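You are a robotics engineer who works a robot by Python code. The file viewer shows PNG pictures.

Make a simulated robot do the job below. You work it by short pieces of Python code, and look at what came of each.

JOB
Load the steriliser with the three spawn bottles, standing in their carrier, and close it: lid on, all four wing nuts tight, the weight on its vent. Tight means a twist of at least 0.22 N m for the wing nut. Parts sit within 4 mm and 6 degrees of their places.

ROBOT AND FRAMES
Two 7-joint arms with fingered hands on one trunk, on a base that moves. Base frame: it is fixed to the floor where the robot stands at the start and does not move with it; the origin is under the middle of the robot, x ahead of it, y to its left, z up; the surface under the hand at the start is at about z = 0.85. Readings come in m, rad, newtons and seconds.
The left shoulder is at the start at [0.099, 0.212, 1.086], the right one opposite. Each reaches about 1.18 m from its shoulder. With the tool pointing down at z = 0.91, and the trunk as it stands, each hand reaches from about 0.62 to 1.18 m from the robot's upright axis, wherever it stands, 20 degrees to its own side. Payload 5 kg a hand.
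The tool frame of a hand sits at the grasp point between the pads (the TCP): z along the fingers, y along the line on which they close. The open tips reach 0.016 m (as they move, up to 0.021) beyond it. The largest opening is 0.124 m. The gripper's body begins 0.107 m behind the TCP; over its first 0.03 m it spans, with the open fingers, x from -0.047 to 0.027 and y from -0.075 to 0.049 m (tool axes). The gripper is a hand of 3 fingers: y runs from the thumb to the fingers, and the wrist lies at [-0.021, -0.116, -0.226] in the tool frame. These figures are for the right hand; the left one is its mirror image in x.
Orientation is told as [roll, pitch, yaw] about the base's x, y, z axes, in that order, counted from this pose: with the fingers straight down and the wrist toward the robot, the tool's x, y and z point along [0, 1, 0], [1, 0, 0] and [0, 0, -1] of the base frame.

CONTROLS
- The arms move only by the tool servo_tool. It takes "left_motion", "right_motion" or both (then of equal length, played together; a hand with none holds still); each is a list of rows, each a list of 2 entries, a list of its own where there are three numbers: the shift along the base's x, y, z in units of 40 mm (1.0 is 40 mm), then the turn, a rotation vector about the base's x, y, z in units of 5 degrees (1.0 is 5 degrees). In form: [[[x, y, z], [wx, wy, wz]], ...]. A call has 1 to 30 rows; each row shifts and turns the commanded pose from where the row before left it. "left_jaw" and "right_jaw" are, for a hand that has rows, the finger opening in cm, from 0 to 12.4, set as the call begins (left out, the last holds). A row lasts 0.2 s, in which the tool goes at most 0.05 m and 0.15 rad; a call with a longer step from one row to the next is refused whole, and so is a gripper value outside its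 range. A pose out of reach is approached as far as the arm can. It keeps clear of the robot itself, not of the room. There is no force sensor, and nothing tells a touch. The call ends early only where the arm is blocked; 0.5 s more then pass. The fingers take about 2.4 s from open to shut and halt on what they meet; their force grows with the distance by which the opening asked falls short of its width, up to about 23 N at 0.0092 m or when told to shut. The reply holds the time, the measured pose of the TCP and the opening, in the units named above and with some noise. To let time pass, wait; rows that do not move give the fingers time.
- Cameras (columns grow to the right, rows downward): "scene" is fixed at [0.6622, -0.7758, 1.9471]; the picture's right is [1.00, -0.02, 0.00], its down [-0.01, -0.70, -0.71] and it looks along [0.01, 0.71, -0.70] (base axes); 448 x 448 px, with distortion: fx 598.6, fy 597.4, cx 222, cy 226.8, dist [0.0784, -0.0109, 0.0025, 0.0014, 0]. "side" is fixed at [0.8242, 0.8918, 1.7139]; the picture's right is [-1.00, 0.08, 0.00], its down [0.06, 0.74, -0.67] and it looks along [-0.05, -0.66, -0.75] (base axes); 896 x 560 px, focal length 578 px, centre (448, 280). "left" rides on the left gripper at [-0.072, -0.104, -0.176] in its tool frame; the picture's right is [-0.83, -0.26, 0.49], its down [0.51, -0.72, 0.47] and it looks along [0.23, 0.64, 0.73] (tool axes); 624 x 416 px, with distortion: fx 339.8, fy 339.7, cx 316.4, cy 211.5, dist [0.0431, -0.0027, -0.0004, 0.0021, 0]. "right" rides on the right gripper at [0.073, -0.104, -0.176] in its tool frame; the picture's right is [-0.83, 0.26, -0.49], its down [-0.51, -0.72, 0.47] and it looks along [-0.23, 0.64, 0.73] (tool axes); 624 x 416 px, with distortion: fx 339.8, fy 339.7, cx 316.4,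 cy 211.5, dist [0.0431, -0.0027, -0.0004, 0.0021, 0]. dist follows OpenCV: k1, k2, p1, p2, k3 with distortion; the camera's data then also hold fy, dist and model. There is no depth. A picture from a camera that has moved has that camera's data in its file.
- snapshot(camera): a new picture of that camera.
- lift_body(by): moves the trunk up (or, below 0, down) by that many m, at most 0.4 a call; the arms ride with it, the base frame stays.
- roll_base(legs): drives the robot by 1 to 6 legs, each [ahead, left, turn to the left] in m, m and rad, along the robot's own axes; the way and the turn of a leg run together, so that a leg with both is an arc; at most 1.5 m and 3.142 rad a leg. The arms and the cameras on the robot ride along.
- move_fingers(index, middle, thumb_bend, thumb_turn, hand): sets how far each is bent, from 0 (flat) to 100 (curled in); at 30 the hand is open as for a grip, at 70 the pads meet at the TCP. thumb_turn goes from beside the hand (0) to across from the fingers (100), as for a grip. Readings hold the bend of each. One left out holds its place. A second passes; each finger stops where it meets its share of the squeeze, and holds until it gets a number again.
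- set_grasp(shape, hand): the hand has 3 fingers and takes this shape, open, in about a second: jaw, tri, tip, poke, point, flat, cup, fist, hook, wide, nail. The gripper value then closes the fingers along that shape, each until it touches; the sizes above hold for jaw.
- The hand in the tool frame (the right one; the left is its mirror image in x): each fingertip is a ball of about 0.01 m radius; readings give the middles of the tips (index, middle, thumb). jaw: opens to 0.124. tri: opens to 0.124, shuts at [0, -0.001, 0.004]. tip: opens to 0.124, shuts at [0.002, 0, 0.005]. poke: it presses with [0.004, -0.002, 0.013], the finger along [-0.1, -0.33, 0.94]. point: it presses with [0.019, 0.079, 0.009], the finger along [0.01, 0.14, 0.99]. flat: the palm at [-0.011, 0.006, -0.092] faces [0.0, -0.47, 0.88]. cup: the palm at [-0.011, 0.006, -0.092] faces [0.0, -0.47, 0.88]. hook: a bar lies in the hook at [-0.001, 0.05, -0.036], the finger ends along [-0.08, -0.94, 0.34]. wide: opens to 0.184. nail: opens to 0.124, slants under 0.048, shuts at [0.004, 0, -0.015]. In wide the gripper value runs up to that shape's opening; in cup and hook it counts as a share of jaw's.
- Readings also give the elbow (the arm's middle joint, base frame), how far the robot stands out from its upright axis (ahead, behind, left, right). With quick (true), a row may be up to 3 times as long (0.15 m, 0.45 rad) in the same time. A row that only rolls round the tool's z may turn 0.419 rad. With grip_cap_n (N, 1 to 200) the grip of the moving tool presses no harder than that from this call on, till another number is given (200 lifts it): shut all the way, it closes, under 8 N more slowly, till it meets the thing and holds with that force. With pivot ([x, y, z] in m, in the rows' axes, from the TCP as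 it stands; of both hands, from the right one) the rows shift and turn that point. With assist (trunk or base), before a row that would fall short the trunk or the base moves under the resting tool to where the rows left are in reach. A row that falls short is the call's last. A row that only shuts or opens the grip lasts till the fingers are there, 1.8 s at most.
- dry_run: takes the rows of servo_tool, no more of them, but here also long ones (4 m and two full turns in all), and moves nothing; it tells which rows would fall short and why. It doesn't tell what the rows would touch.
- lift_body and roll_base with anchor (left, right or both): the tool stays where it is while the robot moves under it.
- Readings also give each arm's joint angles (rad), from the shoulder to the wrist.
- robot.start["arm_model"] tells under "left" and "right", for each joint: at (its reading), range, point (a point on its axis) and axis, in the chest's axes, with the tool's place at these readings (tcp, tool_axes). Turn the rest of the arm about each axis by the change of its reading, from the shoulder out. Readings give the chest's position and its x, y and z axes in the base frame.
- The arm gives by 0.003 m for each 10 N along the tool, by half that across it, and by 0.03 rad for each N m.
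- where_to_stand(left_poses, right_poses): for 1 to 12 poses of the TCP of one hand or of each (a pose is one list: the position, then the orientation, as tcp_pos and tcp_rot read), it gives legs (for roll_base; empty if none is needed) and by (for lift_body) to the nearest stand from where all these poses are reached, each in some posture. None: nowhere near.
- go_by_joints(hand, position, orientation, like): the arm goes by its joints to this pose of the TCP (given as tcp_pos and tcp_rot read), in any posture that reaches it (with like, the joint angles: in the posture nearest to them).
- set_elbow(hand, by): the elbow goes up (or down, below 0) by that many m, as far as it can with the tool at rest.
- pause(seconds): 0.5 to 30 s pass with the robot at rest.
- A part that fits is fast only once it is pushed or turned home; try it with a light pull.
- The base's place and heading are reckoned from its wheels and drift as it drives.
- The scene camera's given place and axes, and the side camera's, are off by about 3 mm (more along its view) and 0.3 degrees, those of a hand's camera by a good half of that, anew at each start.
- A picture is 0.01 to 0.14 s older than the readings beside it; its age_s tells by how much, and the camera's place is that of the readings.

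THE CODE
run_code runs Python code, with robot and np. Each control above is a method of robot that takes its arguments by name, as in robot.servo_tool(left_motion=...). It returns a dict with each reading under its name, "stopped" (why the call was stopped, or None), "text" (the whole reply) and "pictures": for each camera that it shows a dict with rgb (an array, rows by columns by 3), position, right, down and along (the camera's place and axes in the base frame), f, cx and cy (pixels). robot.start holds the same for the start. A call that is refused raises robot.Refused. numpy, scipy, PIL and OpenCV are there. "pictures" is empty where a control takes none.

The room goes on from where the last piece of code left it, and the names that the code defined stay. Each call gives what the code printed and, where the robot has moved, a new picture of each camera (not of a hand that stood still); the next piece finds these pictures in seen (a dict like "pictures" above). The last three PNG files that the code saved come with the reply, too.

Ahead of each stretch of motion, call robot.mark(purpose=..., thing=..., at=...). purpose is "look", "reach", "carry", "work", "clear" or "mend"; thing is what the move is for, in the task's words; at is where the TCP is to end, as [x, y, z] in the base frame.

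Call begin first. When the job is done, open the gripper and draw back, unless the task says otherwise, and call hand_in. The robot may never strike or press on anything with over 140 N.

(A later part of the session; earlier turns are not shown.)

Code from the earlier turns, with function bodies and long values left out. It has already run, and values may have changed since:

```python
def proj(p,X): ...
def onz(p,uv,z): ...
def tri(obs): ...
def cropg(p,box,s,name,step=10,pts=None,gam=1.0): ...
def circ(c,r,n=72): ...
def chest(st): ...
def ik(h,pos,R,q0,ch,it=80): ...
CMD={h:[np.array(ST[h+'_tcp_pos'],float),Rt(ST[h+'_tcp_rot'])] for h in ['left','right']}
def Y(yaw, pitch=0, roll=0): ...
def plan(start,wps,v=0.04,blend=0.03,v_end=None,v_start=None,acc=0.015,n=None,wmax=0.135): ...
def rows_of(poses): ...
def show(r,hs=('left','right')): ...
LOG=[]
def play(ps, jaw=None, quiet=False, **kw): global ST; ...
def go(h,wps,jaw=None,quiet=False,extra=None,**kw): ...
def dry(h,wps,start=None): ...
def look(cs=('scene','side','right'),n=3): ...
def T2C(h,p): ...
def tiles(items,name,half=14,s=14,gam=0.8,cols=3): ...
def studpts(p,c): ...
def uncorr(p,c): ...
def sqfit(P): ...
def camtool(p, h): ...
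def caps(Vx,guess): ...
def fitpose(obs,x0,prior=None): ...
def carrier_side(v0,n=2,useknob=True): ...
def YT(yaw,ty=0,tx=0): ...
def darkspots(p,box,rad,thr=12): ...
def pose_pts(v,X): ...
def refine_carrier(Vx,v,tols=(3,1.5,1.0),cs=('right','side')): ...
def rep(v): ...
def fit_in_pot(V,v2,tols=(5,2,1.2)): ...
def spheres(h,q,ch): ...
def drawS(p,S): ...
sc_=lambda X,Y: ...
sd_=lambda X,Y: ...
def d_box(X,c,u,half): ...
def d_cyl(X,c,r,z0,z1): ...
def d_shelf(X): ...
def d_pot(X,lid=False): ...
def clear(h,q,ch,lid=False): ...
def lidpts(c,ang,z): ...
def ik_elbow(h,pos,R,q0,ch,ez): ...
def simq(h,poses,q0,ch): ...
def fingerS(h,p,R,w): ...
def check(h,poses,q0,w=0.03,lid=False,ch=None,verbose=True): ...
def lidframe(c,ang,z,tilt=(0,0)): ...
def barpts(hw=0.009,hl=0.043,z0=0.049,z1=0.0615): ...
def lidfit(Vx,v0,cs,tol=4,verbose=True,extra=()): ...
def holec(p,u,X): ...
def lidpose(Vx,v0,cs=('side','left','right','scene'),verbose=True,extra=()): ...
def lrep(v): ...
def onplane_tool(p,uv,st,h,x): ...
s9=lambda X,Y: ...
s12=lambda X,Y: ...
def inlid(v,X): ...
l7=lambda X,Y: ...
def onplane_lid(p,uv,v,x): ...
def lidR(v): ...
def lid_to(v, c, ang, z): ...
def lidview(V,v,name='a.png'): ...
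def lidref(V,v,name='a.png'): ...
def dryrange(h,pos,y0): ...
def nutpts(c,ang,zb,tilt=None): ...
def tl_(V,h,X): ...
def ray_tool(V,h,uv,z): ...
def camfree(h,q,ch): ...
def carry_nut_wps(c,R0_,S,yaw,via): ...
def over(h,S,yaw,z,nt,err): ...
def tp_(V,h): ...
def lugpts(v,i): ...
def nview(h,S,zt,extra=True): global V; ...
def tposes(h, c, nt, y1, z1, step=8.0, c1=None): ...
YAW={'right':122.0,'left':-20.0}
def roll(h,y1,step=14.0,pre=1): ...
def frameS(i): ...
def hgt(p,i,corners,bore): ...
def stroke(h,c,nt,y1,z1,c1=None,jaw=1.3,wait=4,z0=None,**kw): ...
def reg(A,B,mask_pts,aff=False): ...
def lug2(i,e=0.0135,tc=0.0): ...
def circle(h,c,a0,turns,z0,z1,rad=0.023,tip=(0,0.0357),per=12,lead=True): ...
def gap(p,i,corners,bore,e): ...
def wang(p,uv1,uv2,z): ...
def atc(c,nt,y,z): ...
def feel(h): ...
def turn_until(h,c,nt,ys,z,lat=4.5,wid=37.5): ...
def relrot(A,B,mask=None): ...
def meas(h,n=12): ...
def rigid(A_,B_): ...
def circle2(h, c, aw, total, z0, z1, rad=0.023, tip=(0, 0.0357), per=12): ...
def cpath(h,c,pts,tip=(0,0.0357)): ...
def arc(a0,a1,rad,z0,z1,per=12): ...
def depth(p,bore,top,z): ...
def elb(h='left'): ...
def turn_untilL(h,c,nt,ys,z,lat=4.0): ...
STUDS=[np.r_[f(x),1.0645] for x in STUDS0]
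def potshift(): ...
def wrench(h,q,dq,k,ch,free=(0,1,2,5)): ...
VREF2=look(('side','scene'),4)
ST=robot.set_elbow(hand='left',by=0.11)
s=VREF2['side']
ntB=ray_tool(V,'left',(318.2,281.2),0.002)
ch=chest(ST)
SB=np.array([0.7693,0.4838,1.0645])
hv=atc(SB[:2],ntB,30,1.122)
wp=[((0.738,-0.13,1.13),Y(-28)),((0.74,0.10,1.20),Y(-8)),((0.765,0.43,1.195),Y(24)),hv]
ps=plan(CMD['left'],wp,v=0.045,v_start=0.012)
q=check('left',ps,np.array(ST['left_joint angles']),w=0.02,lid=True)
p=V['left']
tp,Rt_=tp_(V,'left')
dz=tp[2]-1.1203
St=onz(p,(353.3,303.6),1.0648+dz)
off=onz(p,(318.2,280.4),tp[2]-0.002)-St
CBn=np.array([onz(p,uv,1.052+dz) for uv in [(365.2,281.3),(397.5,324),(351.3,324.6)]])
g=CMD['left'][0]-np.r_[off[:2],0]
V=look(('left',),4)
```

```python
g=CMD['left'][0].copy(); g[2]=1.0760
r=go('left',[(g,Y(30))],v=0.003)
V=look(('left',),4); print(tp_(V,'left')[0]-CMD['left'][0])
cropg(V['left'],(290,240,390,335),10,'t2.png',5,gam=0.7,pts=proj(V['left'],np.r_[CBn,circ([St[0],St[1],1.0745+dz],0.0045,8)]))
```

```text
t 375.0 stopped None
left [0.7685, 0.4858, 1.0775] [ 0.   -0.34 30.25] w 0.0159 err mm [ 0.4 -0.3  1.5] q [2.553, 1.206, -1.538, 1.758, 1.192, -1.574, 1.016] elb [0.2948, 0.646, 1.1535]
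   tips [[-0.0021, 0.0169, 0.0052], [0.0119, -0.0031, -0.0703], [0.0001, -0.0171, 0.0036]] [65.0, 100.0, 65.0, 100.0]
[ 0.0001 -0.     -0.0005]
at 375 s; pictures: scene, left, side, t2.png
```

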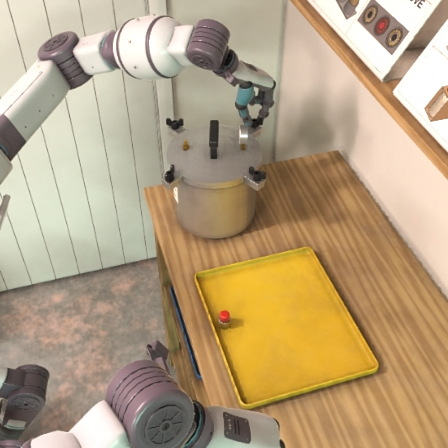

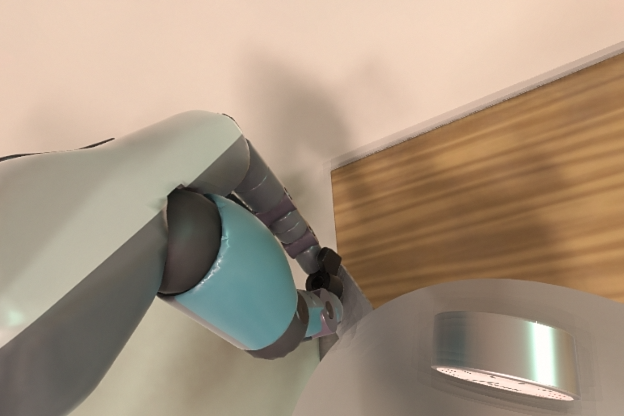

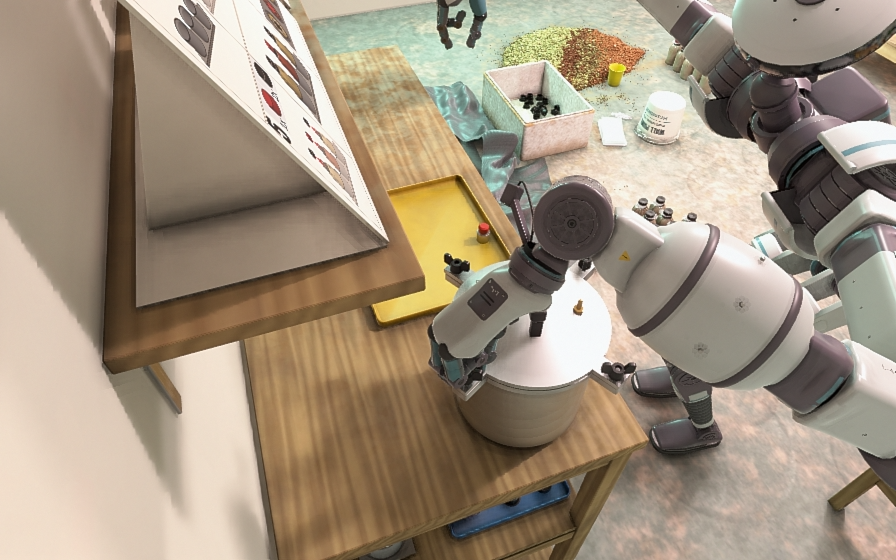

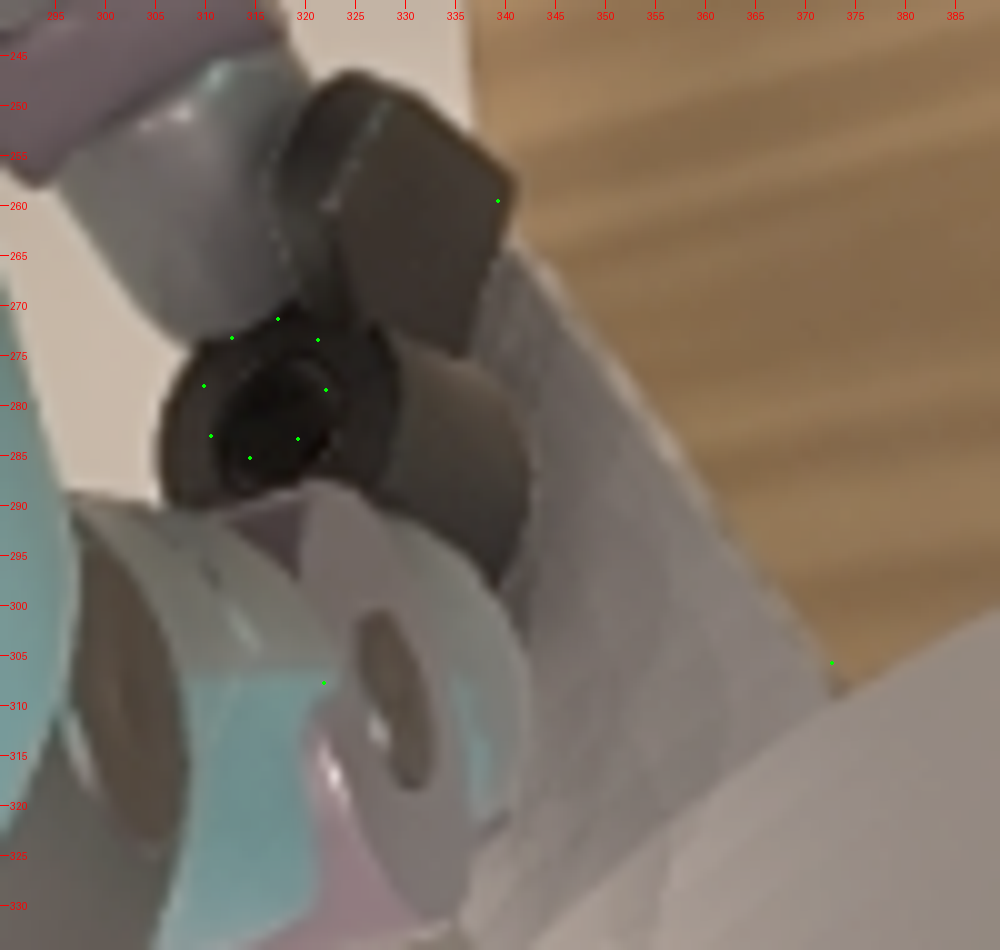

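```python
robot.mark(purpose='work',thing='wing nut',at=[0.770,0.484,1.075])
ntB2=np.array([-0.0014,0.0002]); cB=CMD['left'][0][:2]+(Y(30)@[-0.0018,0.0,0])[:2]; print(cB)
s0=look(('side',),3)['side']
p0=CMD['left'][0].copy(); keep=CMD['left']; CMD['left']=[p0-[0,0,0.0008],Y(30)]
ps=tposes('left',cB,ntB2,-52,1.0748,step=8.3); CMD['left']=keep
r=play({'left':[tuple(keep)]+ps}); elb(); print(feel('left'))
Vh=look(('left',),2)
r=play({'left':roll('left',-42,step=6,pre=2)},{'left':5.2})
Vb=look(('left','side'),4); print(tp_(Vb,'left')[0]-CMD['left'][0])
cropg(Vh['left'],(275,235,365,325),7,'t0.png',5,gam=0.6,pts=[(316.5,281)])
cropg(Vb['left'],(275,235,375,330),10,'t2.png',5,gam=0.6,pts=proj(Vb['left'],np.r_[CBn,circ([St[0],St[1],1.0745+dz],0.0045,8)]))
```

```text
[0.769  0.4846]
t 377.9 stopped None
left [0.7706, 0.4855, 1.0741] [  0.     0.06 -51.85] w 0.0161 err mm [ 0.6 -0.1 -0.7] q [2.489, 1.18, -1.468, 1.379, 2.007, -1.431, -0.642] elb [0.3077, 0.638, 1.138]
   tips [[-0.0021, 0.0164, 0.0048], [0.0119, -0.0031, -0.0703], [-0.0014, -0.0182, 0.0028]] [65.0, 100.0, 65.0, 100.0]
arm-pot (np.float64(0.125), 'fore') arm-shelf (np.float64(0.07), 'wrist')
(np.float64(-0.6999999999999998), np.float64(34.60000000000001), np.float64(0.14731954066049724))
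t 380.6 stopped None
left [0.7715, 0.4837, 1.0731] [  0.06   0.06 -42.06] w 0.0514 err mm [ 1.5 -1.9 -1.7] q [2.496, 1.213, -1.473, 1.456, 1.915, -1.363, -0.45] elb [0.2917, 0.6451, 1.136]
   tips [[0.0002, 0.0349, 0.0047], [0.0132, -0.0055, -0.0571], [0.0002, -0.0367, 0.0038]] [53.0, 93.0, 53.0, 100.0]
[ 0.0007 -0.0018 -0.0017]
at 381 s; pictures: scene, left, side, t0.png, t2.png
```

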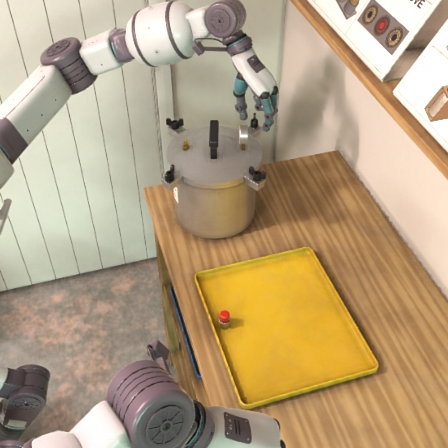

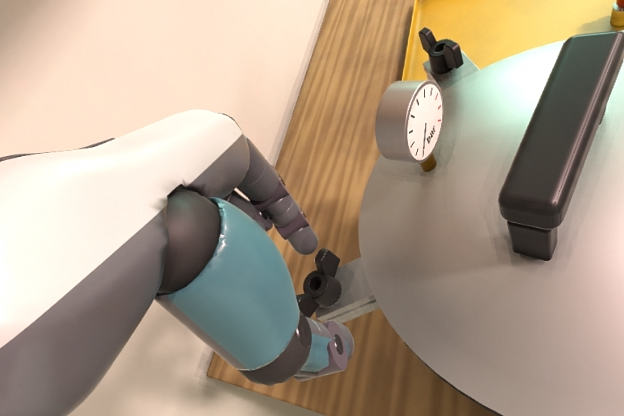

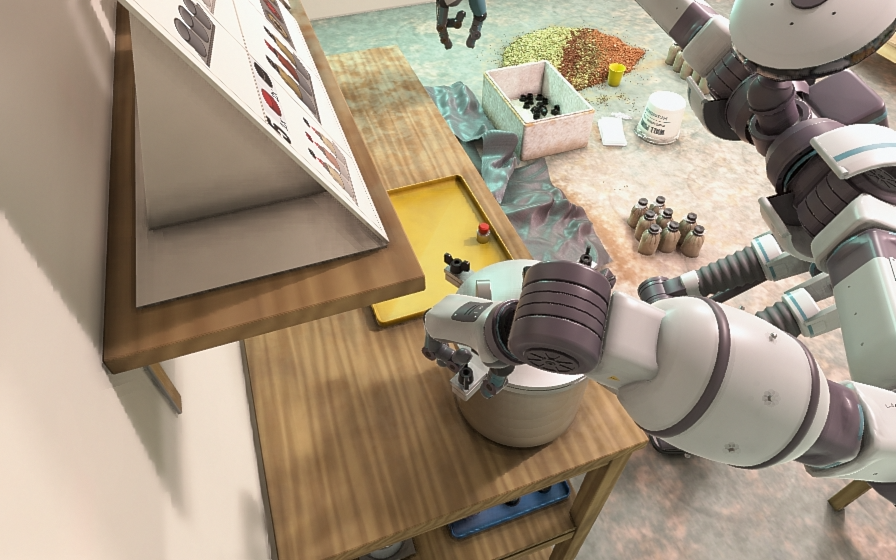

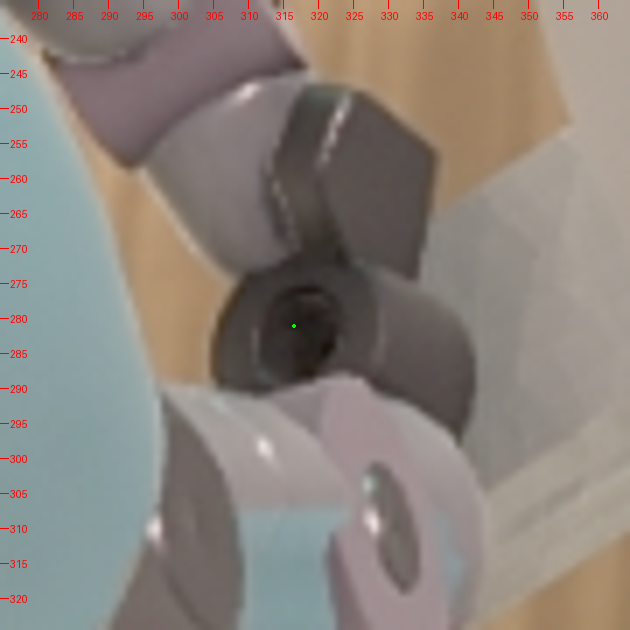

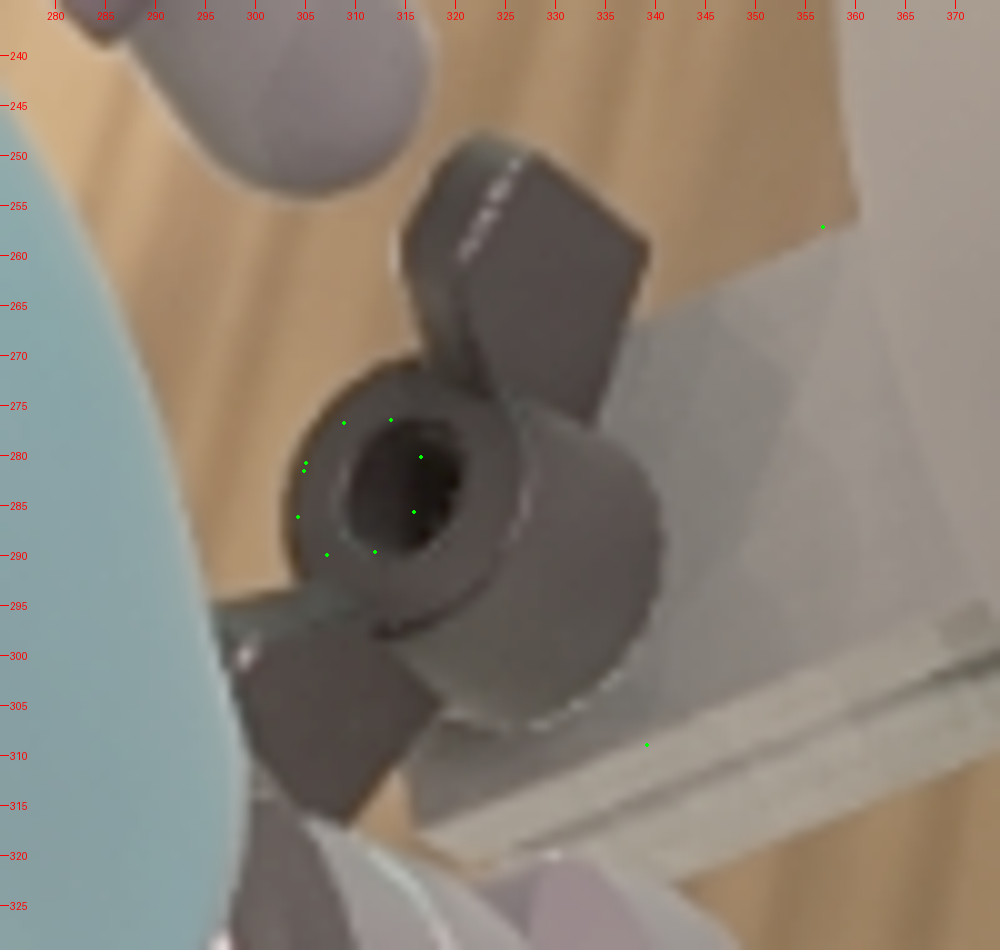

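```python
aw=wang(Vb['left'],(339.5,259),(309,317),1.0665); print(aw)
nt=ray_tool(Vb,'left',(315,283),-0.001); cN=(CMD['left'][0]+CMD['left'][1]@np.r_[nt[:2],0])[:2]; print(nt,cN,cB)
cN=(cN+cB)/2
path=[(-42,0.031,1.0775),(-45,0.0255,1.0798)]+arc(-45,-1194+25,0.023,1.0798,1.0763)
ps=cpath('left',cN,path); print(len(ps))
q=check('left',ps,np.array(ST['left_joint angles']),w=None,lid=True)
s0=Vb['side']; uv=proj(s0,STUDS[0])[0].astype(int); mA=[(uv[0]-14,uv[1]-14),(uv[0]+10,uv[1]-14),(uv[0]+10,uv[1]+10),(uv[0]-14,uv[1]+10)]
sc0=look(('scene',),3)['scene']; mS=[(160,160),(270,160),(270,240),(160,240)]
r=play({'left':ps[:29]},quiet=True); print(ST['left_fingertips'][0])
d1=reg(sc0,look(('scene',),2)['scene'],mS)[0]; print('pot shift px',d1)
if np.linalg.norm(d1)<0.8:
    r=play({'left':ps[28:]})
V=look(('left','scene'),4); print('pot shift px',reg(sc0,V['scene'],mS)[0]); elb()
uv=proj(V['left'],[St[0],St[1],1.07])[0].astype(int)
cropg(V['left'],(uv[0]-45,uv[1]-45,uv[0]+50,uv[1]+45),10,'t2.png',5,gam=0.5)
```

```text
(np.float64(-93.18311986585309), np.float64(0.04033551487405841))
[-0.0013 -0.0015 -0.001 ] [0.7681 0.4856] [0.769  0.4846]
41
ok True pot (np.float64(0.059), 'hand40') shelf (np.float64(0.084), 'wrist0') end q [ 2.51  1.27 -1.47  1.53  1.92 -1.37 -0.43] elbow [0.269  0.6573 1.1319] rows 40
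[0.001, 0.0382, 0.005]
pot shift px [-0.0031 -0.0021]
t 389.6 stopped None
left [0.7434, 0.4848, 1.0762] [  0.29  -0.17 -41.71] w 0.0548 err mm [ 1.  -1.2 -0.1] q [2.505, 1.271, -1.477, 1.534, 1.916, -1.358, -0.422] elb [0.2677, 0.6562, 1.1363]
   tips [[0.001, 0.0382, 0.005], [0.0132, -0.0055, -0.0571], [0.0002, -0.0367, 0.0038]] [51.0, 93.0, 53.0, 100.0]
pot shift px [-0.0083 -0.0042]
arm-pot (np.float64(0.125), 'fore') arm-shelf (np.float64(0.109), 'wrist')
at 390 s; pictures: scene, left, side, t2.png
```

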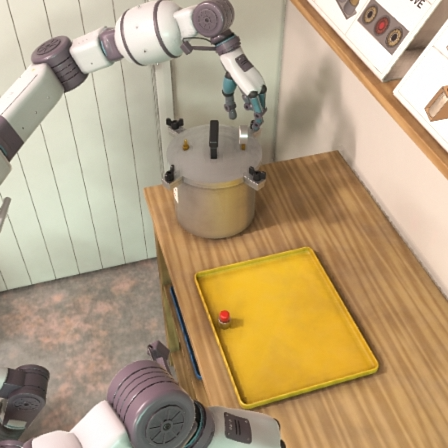

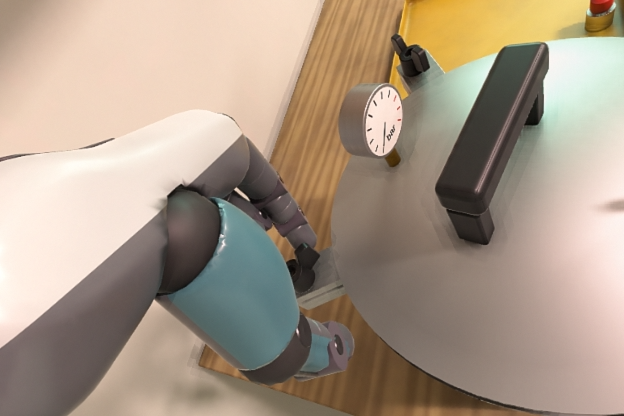

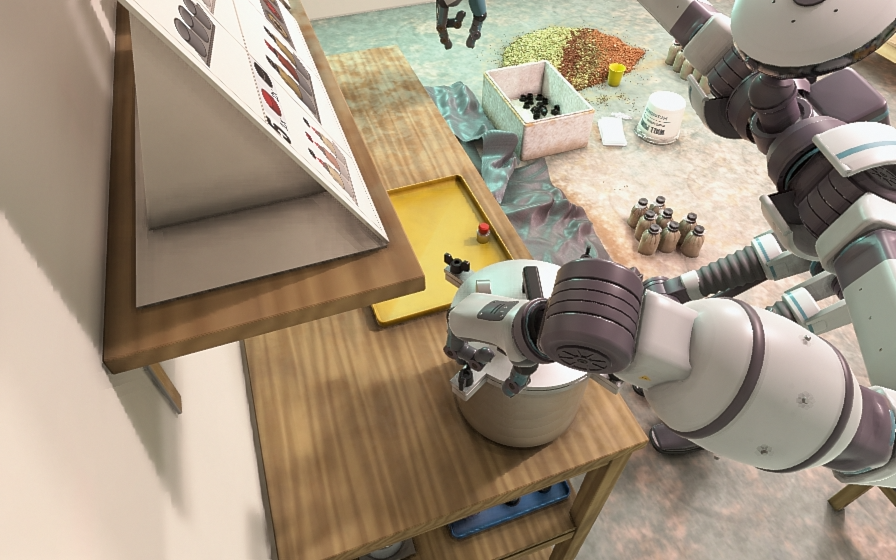

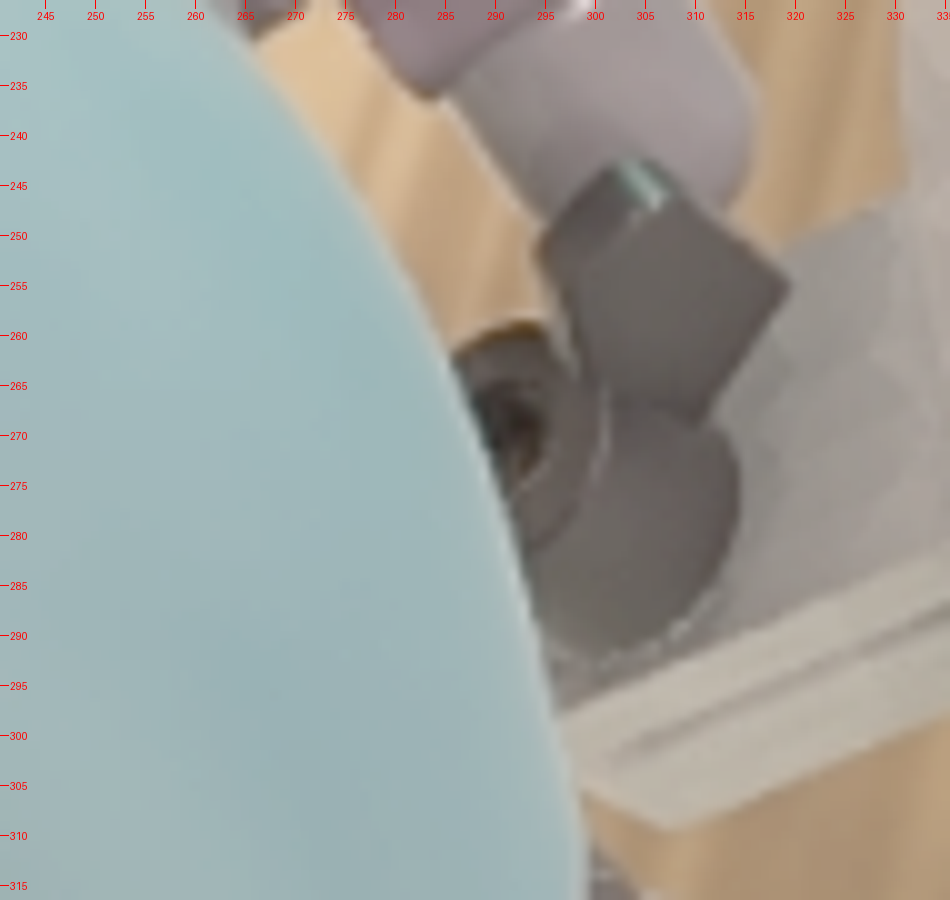

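```python
aw=wang(V['left'],(319.7,255),(289.3+0.66*7.3,271.3+0.52*7.3),1.0625); print(aw)
y0=round(aw[0]+180+38); print(y0)
cB=np.array([0.7685,0.4850]); ntB2=np.array([-0.001,0.0002])
ps=plan(CMD['left'],[atc(cB,ntB2,-30,1.0722)],v=0.014,v_end=0.01)
keep=CMD['left']; CMD['left']=list(ps[-1]); YAW['left']=-30
ps2=roll('left',y0,step=13,pre=0); CMD['left']=keep; YAW['left']=-42
print(robot.dry_run(left_motion=rows_of(ps+ps2[1:]))['text'])
q=check('left',ps+ps2[1:],np.array(ST['left_joint angles']),w=None,lid=True)
```

```text
(np.float64(-122.06734118196853), np.float64(0.023087018806012247))
96
every row is in reach
left fingertips at the last pose, as now bent (base frame): [[0.765, 0.522, 1.067], [0.757, 0.479, 1.128], [0.773, 0.449, 1.067]]
ok True pot (np.float64(0.027), 'hand12') shelf (np.float64(0.071), 'wrist14') end q [ 2.83  0.91 -2.03  1.54  1.38 -2.01  2.08] elbow [0.3676 0.57   1.2538] rows 14
at 390 s; pictures: scene, side
```

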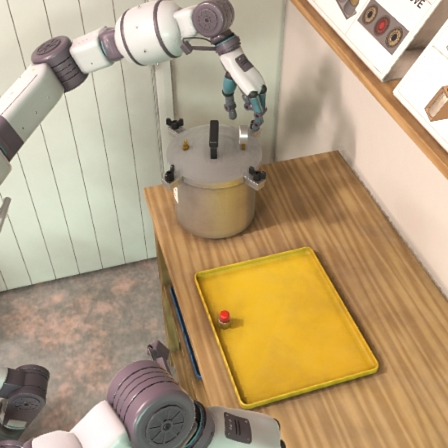

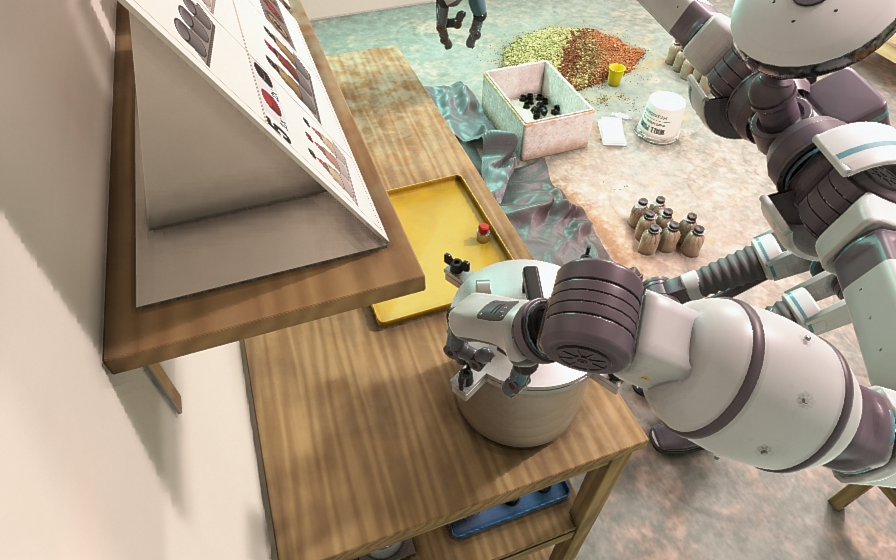

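```python
y0=103
keep=CMD['left']; CMD['left']=list(ps[-1]); YAW['left']=-30
ps2=roll('left',y0,step=13,pre=0); CMD['left']=keep
r=play({'left':ps+ps2[1:]}); elb()
Vb=look(('left',),4); print(tp_(Vb,'left')[0]-CMD['left'][0])
cropg(Vb['left'],(275,235,365,325),10,'t0.png',5,gam=0.5,pts=[(316,281.5)])
```

```text
t 393.3 stopped None
left [0.7693, 0.4857, 1.0715] [ -0.34  -0.06 103.25] w 0.0524 err mm [ 0.5 -0.3 -0.7] q [2.85, 0.871, -2.096, 1.494, 1.456, -2.014, 2.196] elb [0.3766, 0.5594, 1.2717]
   tips [[0.0004, 0.0346, 0.0047], [0.0132, -0.0055, -0.0571], [0.0002, -0.0367, 0.0038]] [53.0, 93.0, 53.0, 100.0]
arm-pot (np.float64(0.107), 'fore') arm-shelf (np.float64(0.06), 'wrist')
[-0.0005 -0.0009 -0.002 ]
at 393 s; pictures: scene, left, side, t0.png
```

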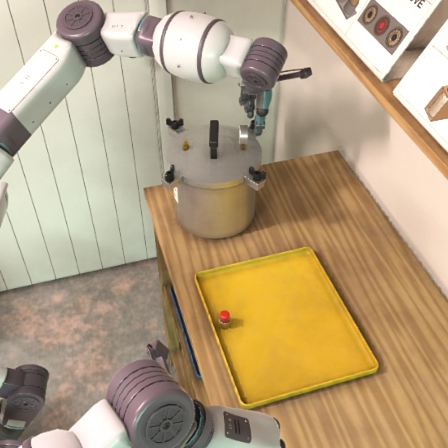

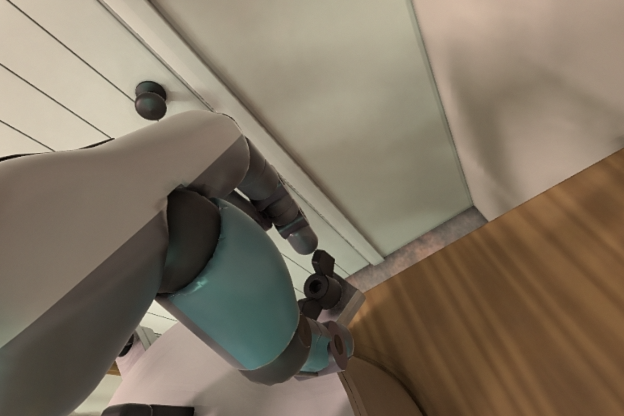

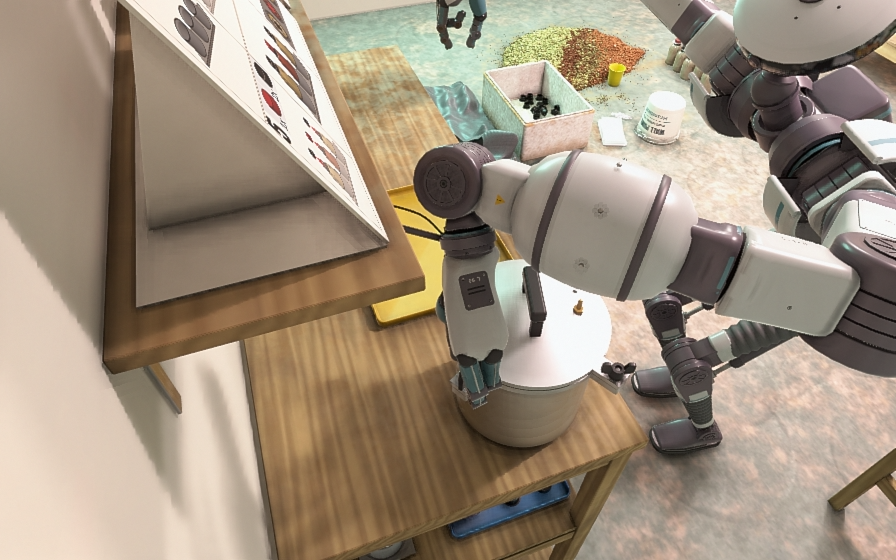

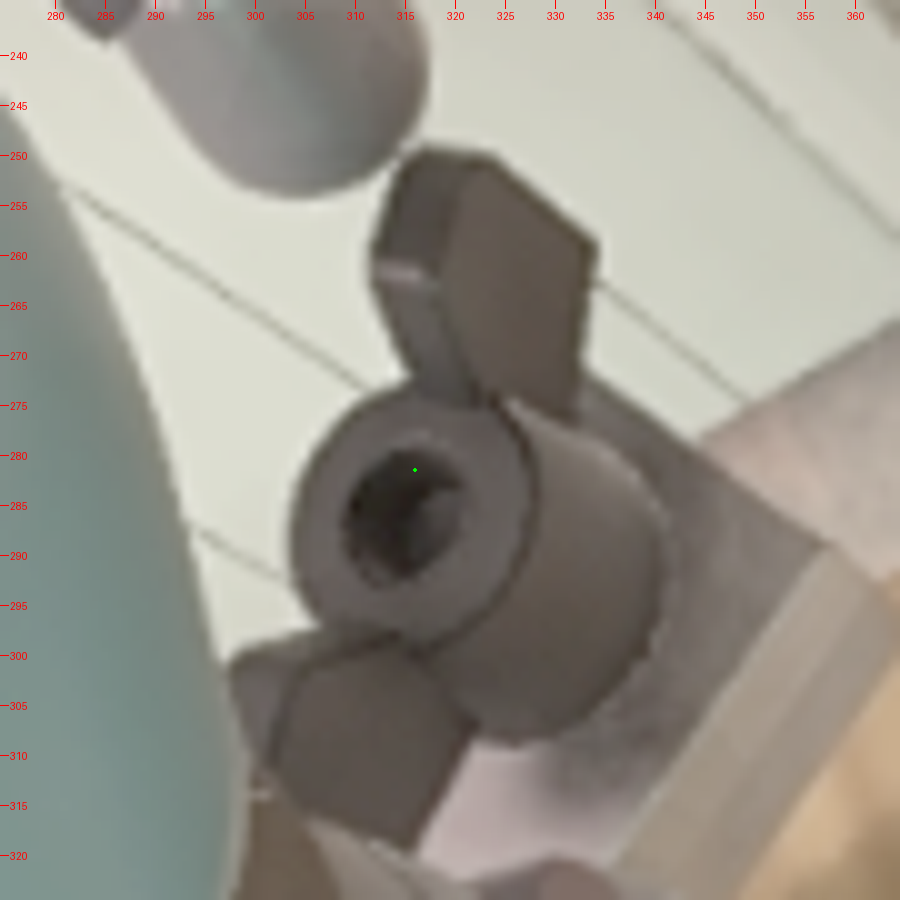

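```python
def pshift():
    d=reg(sc0,look(('scene',),2)['scene'],mS)[0]; print('pot shift px',d); return np.linalg.norm(d)
c0=np.array([0.7688,0.4836]); cB=np.array([0.7686,0.4848])
r=stroke('left',c0,ntB2,-68,1.0715,c1=cB,jaw=1.2,wait=4,grip_cap_n=10); f=feel('left'); print(f); elb()
Vh=look(('left',),2); cropg(Vh['left'],(275,235,365,325),8,'t2.png',5,gam=0.5,pts=[(316,281.5)])
if pshift()<0.8 and f[0]<4 and f[2]<0.6:
    r=play({'left':roll('left',108,step=13)},{'left':5.0}); elb()
    Vb=look(('left',),4); print(tp_(Vb,'left')[0]-CMD['left'][0])
    cropg(Vb['left'],(275,235,365,325),10,'t0.png',5,gam=0.5,pts=[(316,281.5)])
```

```text
t 401.2 stopped None
left [0.7703, 0.4857, 1.0742] [  0.06   0.06 -68.01] w 0.0169 err mm [0.8 0.3 2.7] q [2.403, 1.122, -1.421, 1.269, 2.1, -1.555, -0.942] elb [0.3316, 0.6289, 1.149]
   tips [[-0.0023, 0.016, 0.005], [0.0131, -0.0027, -0.0712], [-0.0006, -0.0171, 0.0038]] [65.0, 100.0, 65.0, 100.0]
(np.float64(-1.7000000000000002), np.float64(33.1), np.float64(-0.010090282028727415))
arm-pot (np.float64(0.125), 'fore') arm-shelf (np.float64(0.045), 'wrist')
pot shift px [-0.0178 -0.0035]
t 406.3 stopped None
left [0.7705, 0.4848, 1.07] [ -0.06  -0.06 108.23] w 0.049 err mm [ 1.  -0.6 -1.5] q [2.85, 0.84, -2.154, 1.461, 1.515, -2.009, 2.276] elb [0.3805, 0.5507, 1.2886]
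   tips [[0.0002, 0.0332, 0.0052], [0.0128, -0.0039, -0.0567], [0.0005, -0.036, 0.0043]] [53.0, 93.0, 55.0, 100.0]
arm-pot (np.float64(0.107), 'fore') arm-shelf (np.float64(0.052), 'wrist')
[-0.0013 -0.0003 -0.0013]
at 406 s; pictures: scene, left, side, t2.png, t0.png
```

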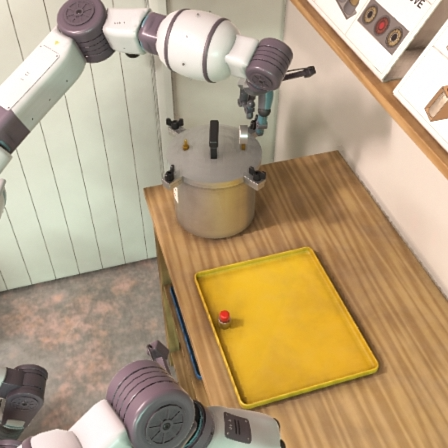

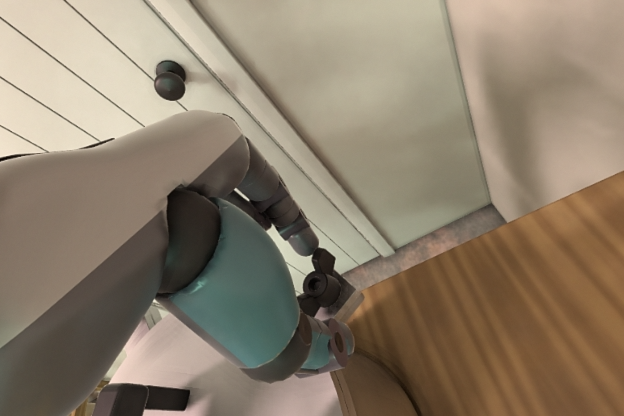

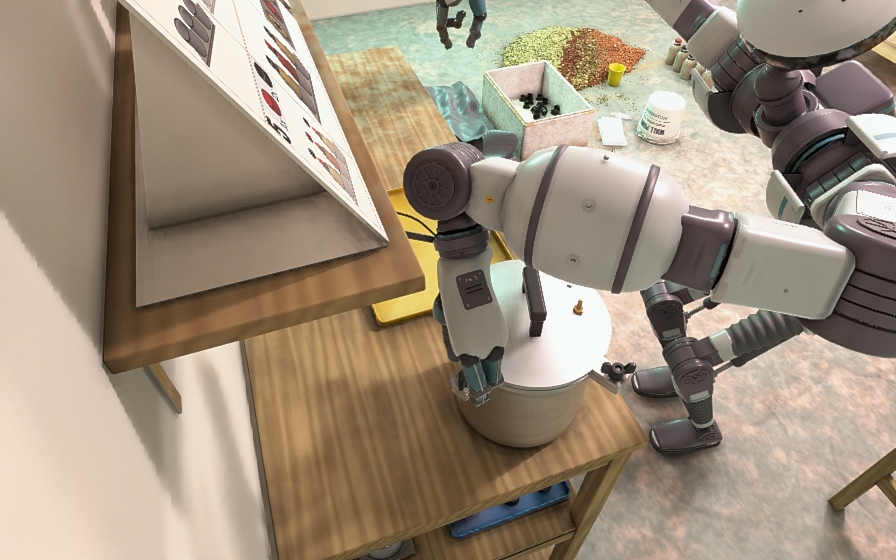

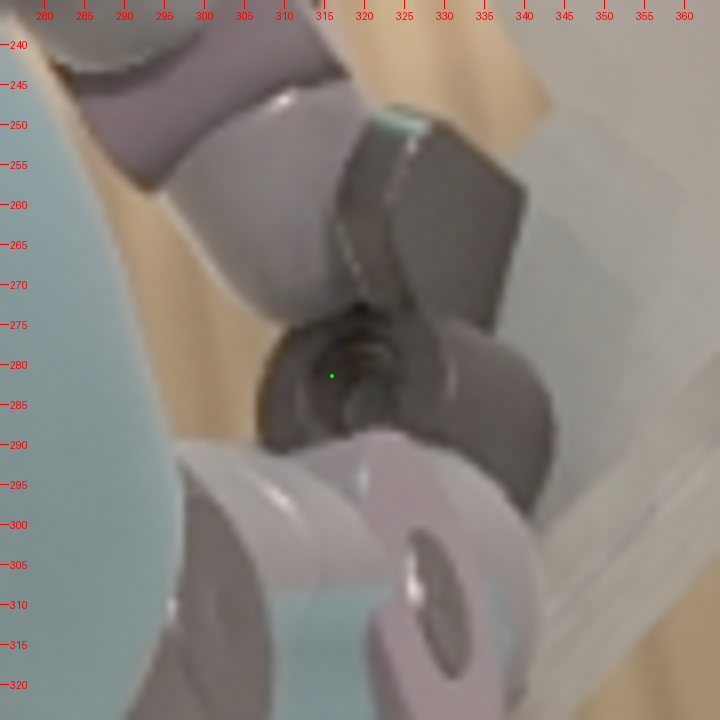

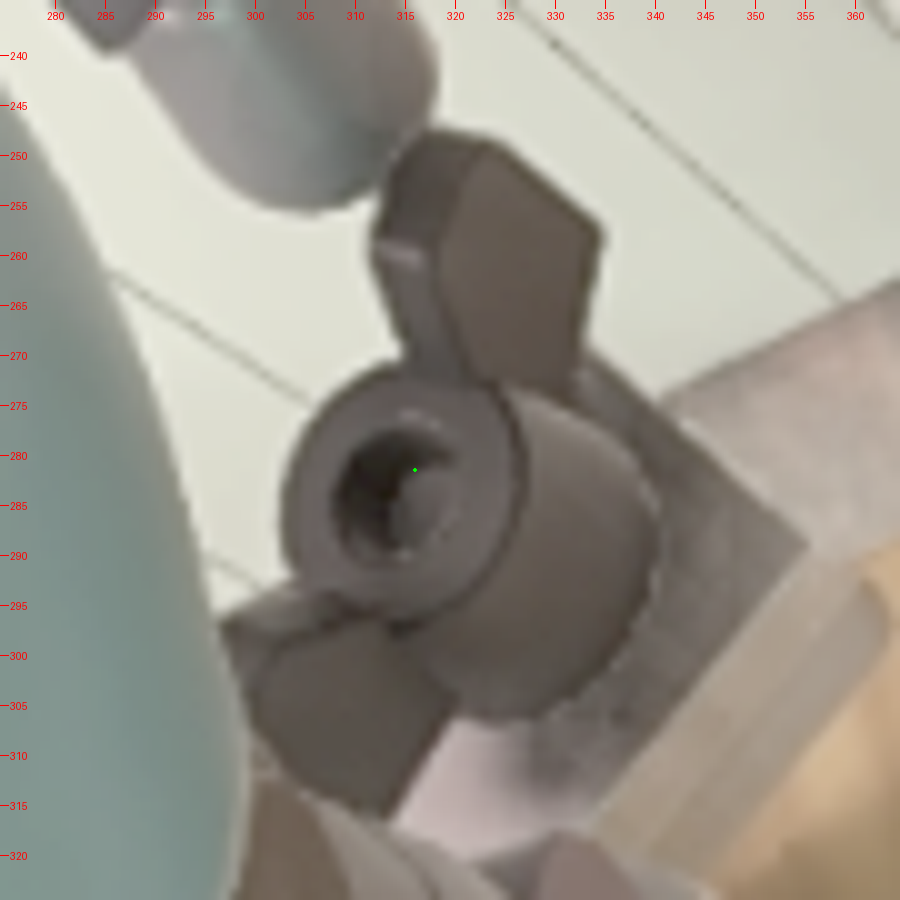

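```python
c0=np.array([0.7687,0.4841])
r=stroke('left',c0,ntB2,55,1.0705,z0=1.0708,c1=cB,jaw=1.2,wait=4,quiet=True); f=feel('left'); print(f)
hit=f[0]>4 or f[2]>0.6
if not hit: hit=turn_untilL('left',cB,ntB2,[15,-25,-62],1.0705,lat=4)
show(ST,['left']); pshift(); elb()
V=look(('left',),3); print(tp_(V,'left')[0]-CMD['left'][0])
cropg(V['left'],(275,235,365,325),10,'t2.png',5,gam=0.5,pts=[(316,281.5)])
```

```text
(np.float64(-2.5), np.float64(35.8), np.float64(0.34772300963751945))
yaw 15 lat -0.8 span 34.0 yawerr 0.30 [-0.0018, 0.0159, 0.005] [-0.001, -0.0181, 0.0033] [ 1.7 -0.  -1.4] None
yaw -25 lat -0.1 span 32.7 yawerr 0.53 [-0.0028, 0.0147, 0.0036] [-0.0027, -0.018, 0.0026] [ 1.6 -0.2 -1.4] None
yaw -62 lat 0.5 span 34.5 yawerr 0.46 [-0.0022, 0.0165, 0.0052] [-0.0027, -0.018, 0.0026] [ 2.6  0.6 -0.9] None
t 414.3 stopped None
left [0.772, 0.486, 1.0696] [  0.06  -0.23 -61.54] w 0.0168 err mm [ 2.6  0.6 -0.9] q [2.519, 1.155, -1.59, 1.321, 2.128, -1.443, -0.857] elb [0.3128, 0.6344, 1.1611]
   tips [[-0.0022, 0.0165, 0.0052], [0.0129, -0.002, -0.0715], [-0.0027, -0.018, 0.0026]] [65.0, 100.0, 64.0, 100.0]
pot shift px [-0.0414  0.0219]
arm-pot (np.float64(0.13), 'fore') arm-shelf (np.float64(0.058), 'wrist')
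[ 0.0025 -0.0005 -0.0005]
at 414 s; pictures: scene, left, side, t2.png
```

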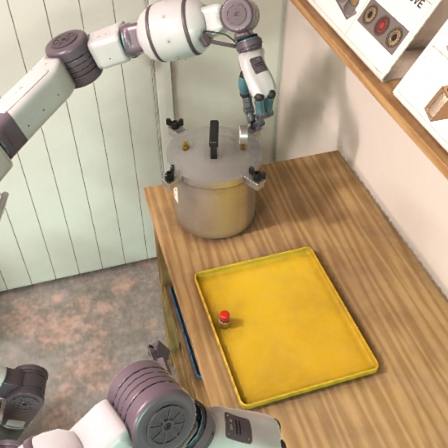

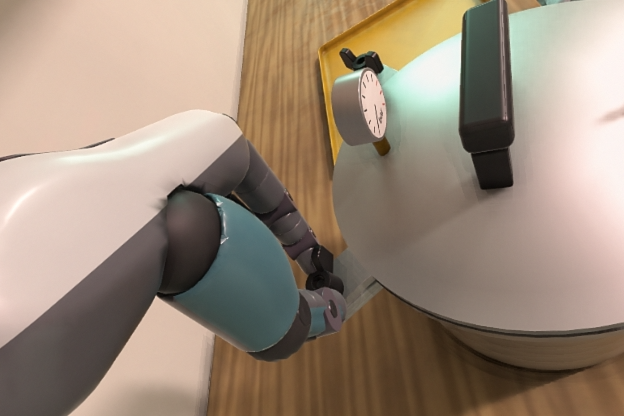

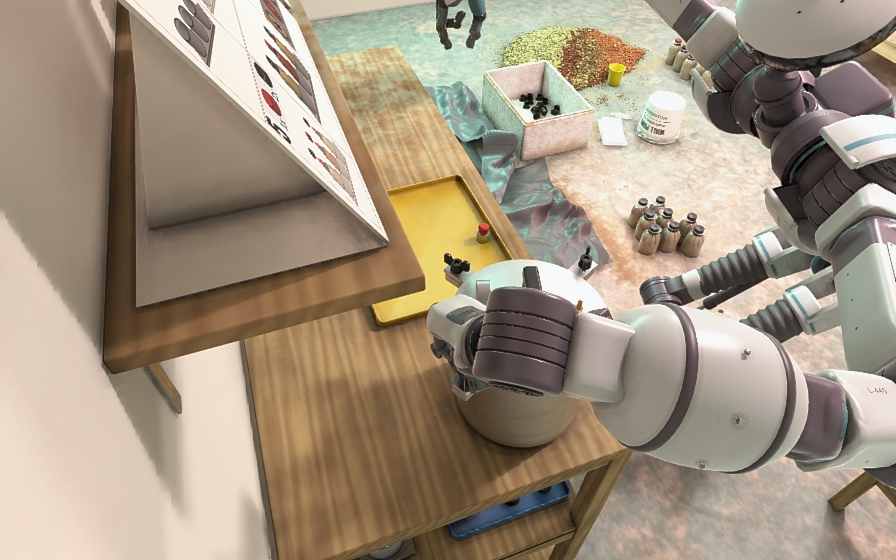

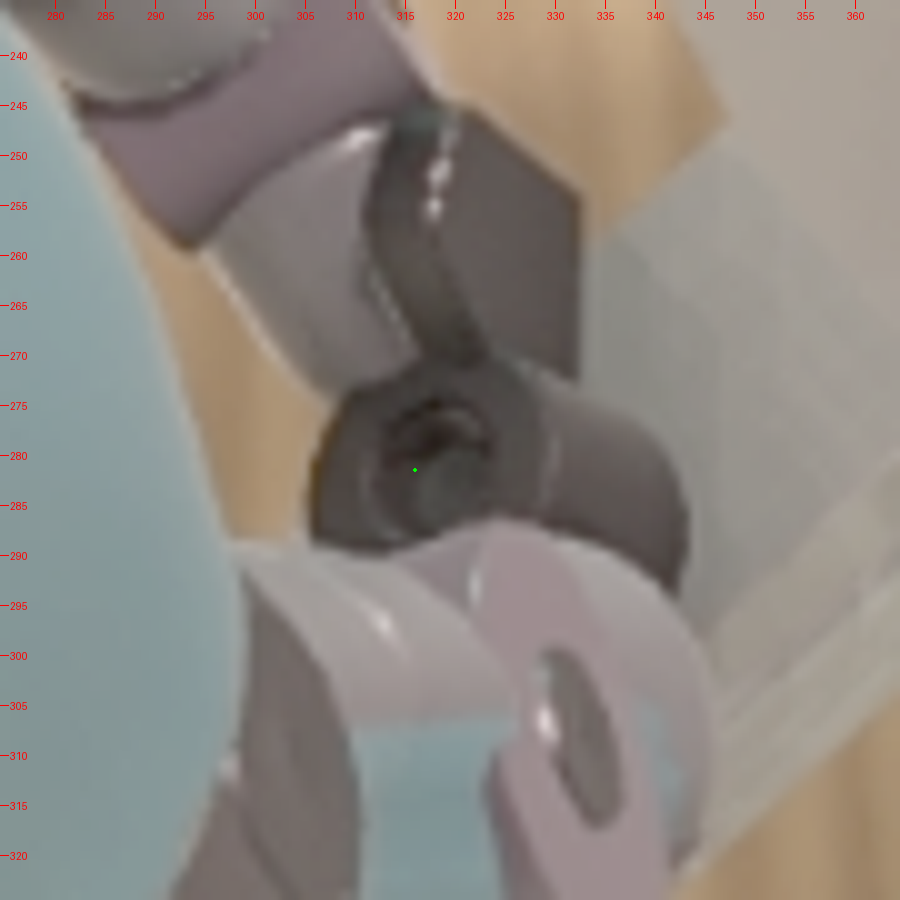

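```python
import inspect
robot.mark(purpose='work',thing='wing nut',at=[0.769,0.485,1.0705])
turn_untilL('left',cB,ntB2,[-72],1.0705,lat=4)
elb('left')
V=look(('side','left'),3)
from PIL import Image
Image.fromarray(V['left']['rgb'].astype(np.uint8)).save('l.png')
```

```text
yaw -72 lat 0.6 span 34.6 yawerr 0.84 [-0.0021, 0.0166, 0.0057] [-0.0027, -0.018, 0.0026] [ 2.5  0.3 -0.7] None
arm-pot (np.float64(0.129), 'fore') arm-shelf (np.float64(0.043), 'wrist')
at 415 s; pictures: scene, left, side, l.png
```

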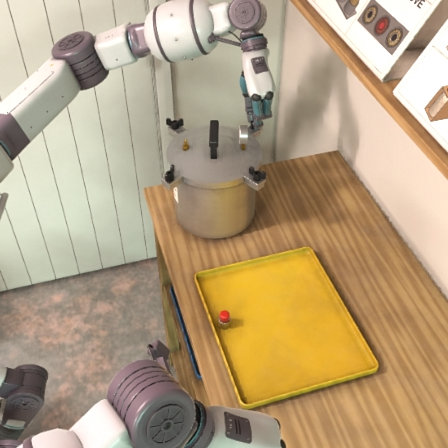

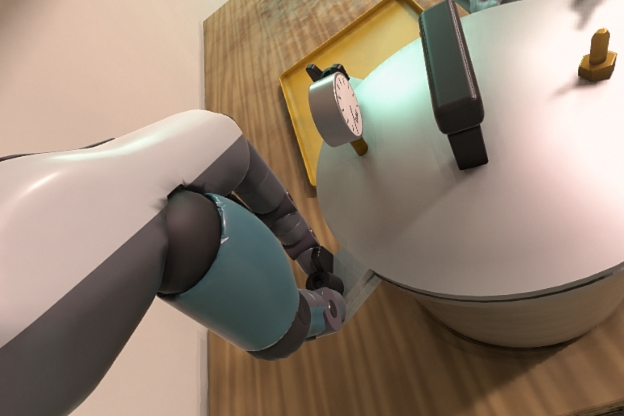

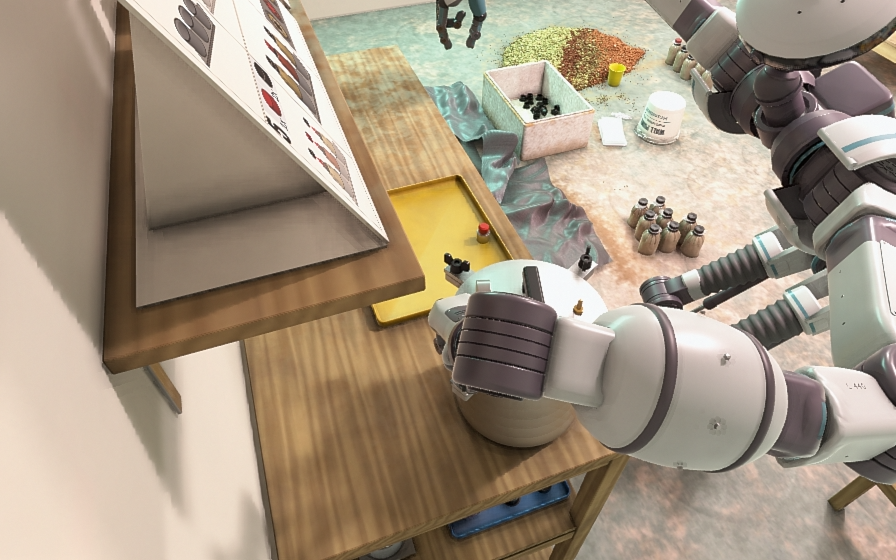

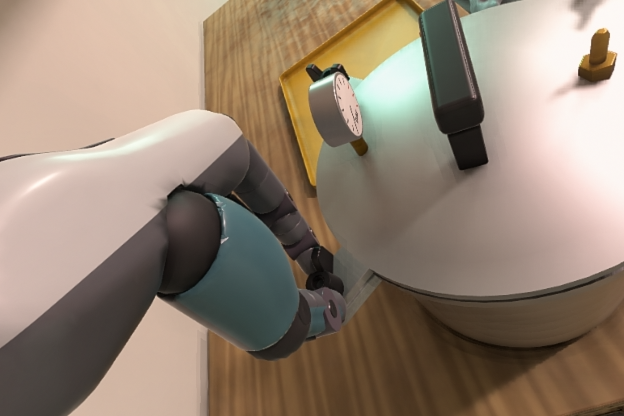

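```python
VLv=look(('scene','side','left'),6)
cropg(VLv['left'],(285,225,365,325),10,'a.png',gam=0.6)
cropg(VLv['left'],(570,15,624,90),12,'b.png',gam=0.9)
cropg(VLv['side'],(560,285,600,325),20,'c.png',step=5,gam=0.9)
for r in LOG[-8:]:
    t=np.array(r['left_fingertips']); print(r['clock'],np.round(np.degrees(r['left_tcp_rot']),2),t[0],t[2],r['left_tcp_pos'])
```

```text
393.3 [ -0.34  -0.06 103.25] [0.0004 0.0346 0.0047] [ 0.0002 -0.0367  0.0038] [0.7693, 0.4857, 1.0715]
401.2 [  0.06   0.06 -68.01] [-0.0023  0.016   0.005 ] [-0.0006 -0.0171  0.0038] [0.7703, 0.4857, 1.0742]
406.3 [ -0.06  -0.06 108.23] [0.0002 0.0332 0.0052] [ 0.0005 -0.036   0.0043] [0.7705, 0.4848, 1.07]
409.2 [ 0.   -0.52 55.35] [-0.0032  0.0167  0.0055] [-0.0007 -0.0191  0.0032] [0.7687, 0.4837, 1.0693]
410.9 [-0.11 -0.23 15.3 ] [-0.0018  0.0159  0.005 ] [-0.001  -0.0181  0.0033] [0.7698, 0.4857, 1.0691]
412.7 [  0.06  -0.11 -24.47] [-0.0028  0.0147  0.0036] [-0.0027 -0.018   0.0026] [0.7704, 0.4856, 1.0691]
414.3 [  0.06  -0.23 -61.54] [-0.0022  0.0165  0.0052] [-0.0027 -0.018   0.0026] [0.772, 0.486, 1.0696]
415.1 [  0.4   -0.06 -71.16] [-0.0021  0.0166  0.0057] [-0.0027 -0.018   0.0026] [0.772, 0.4856, 1.0698]
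at 415 s; pictures: a.png, b.png, c.png
```

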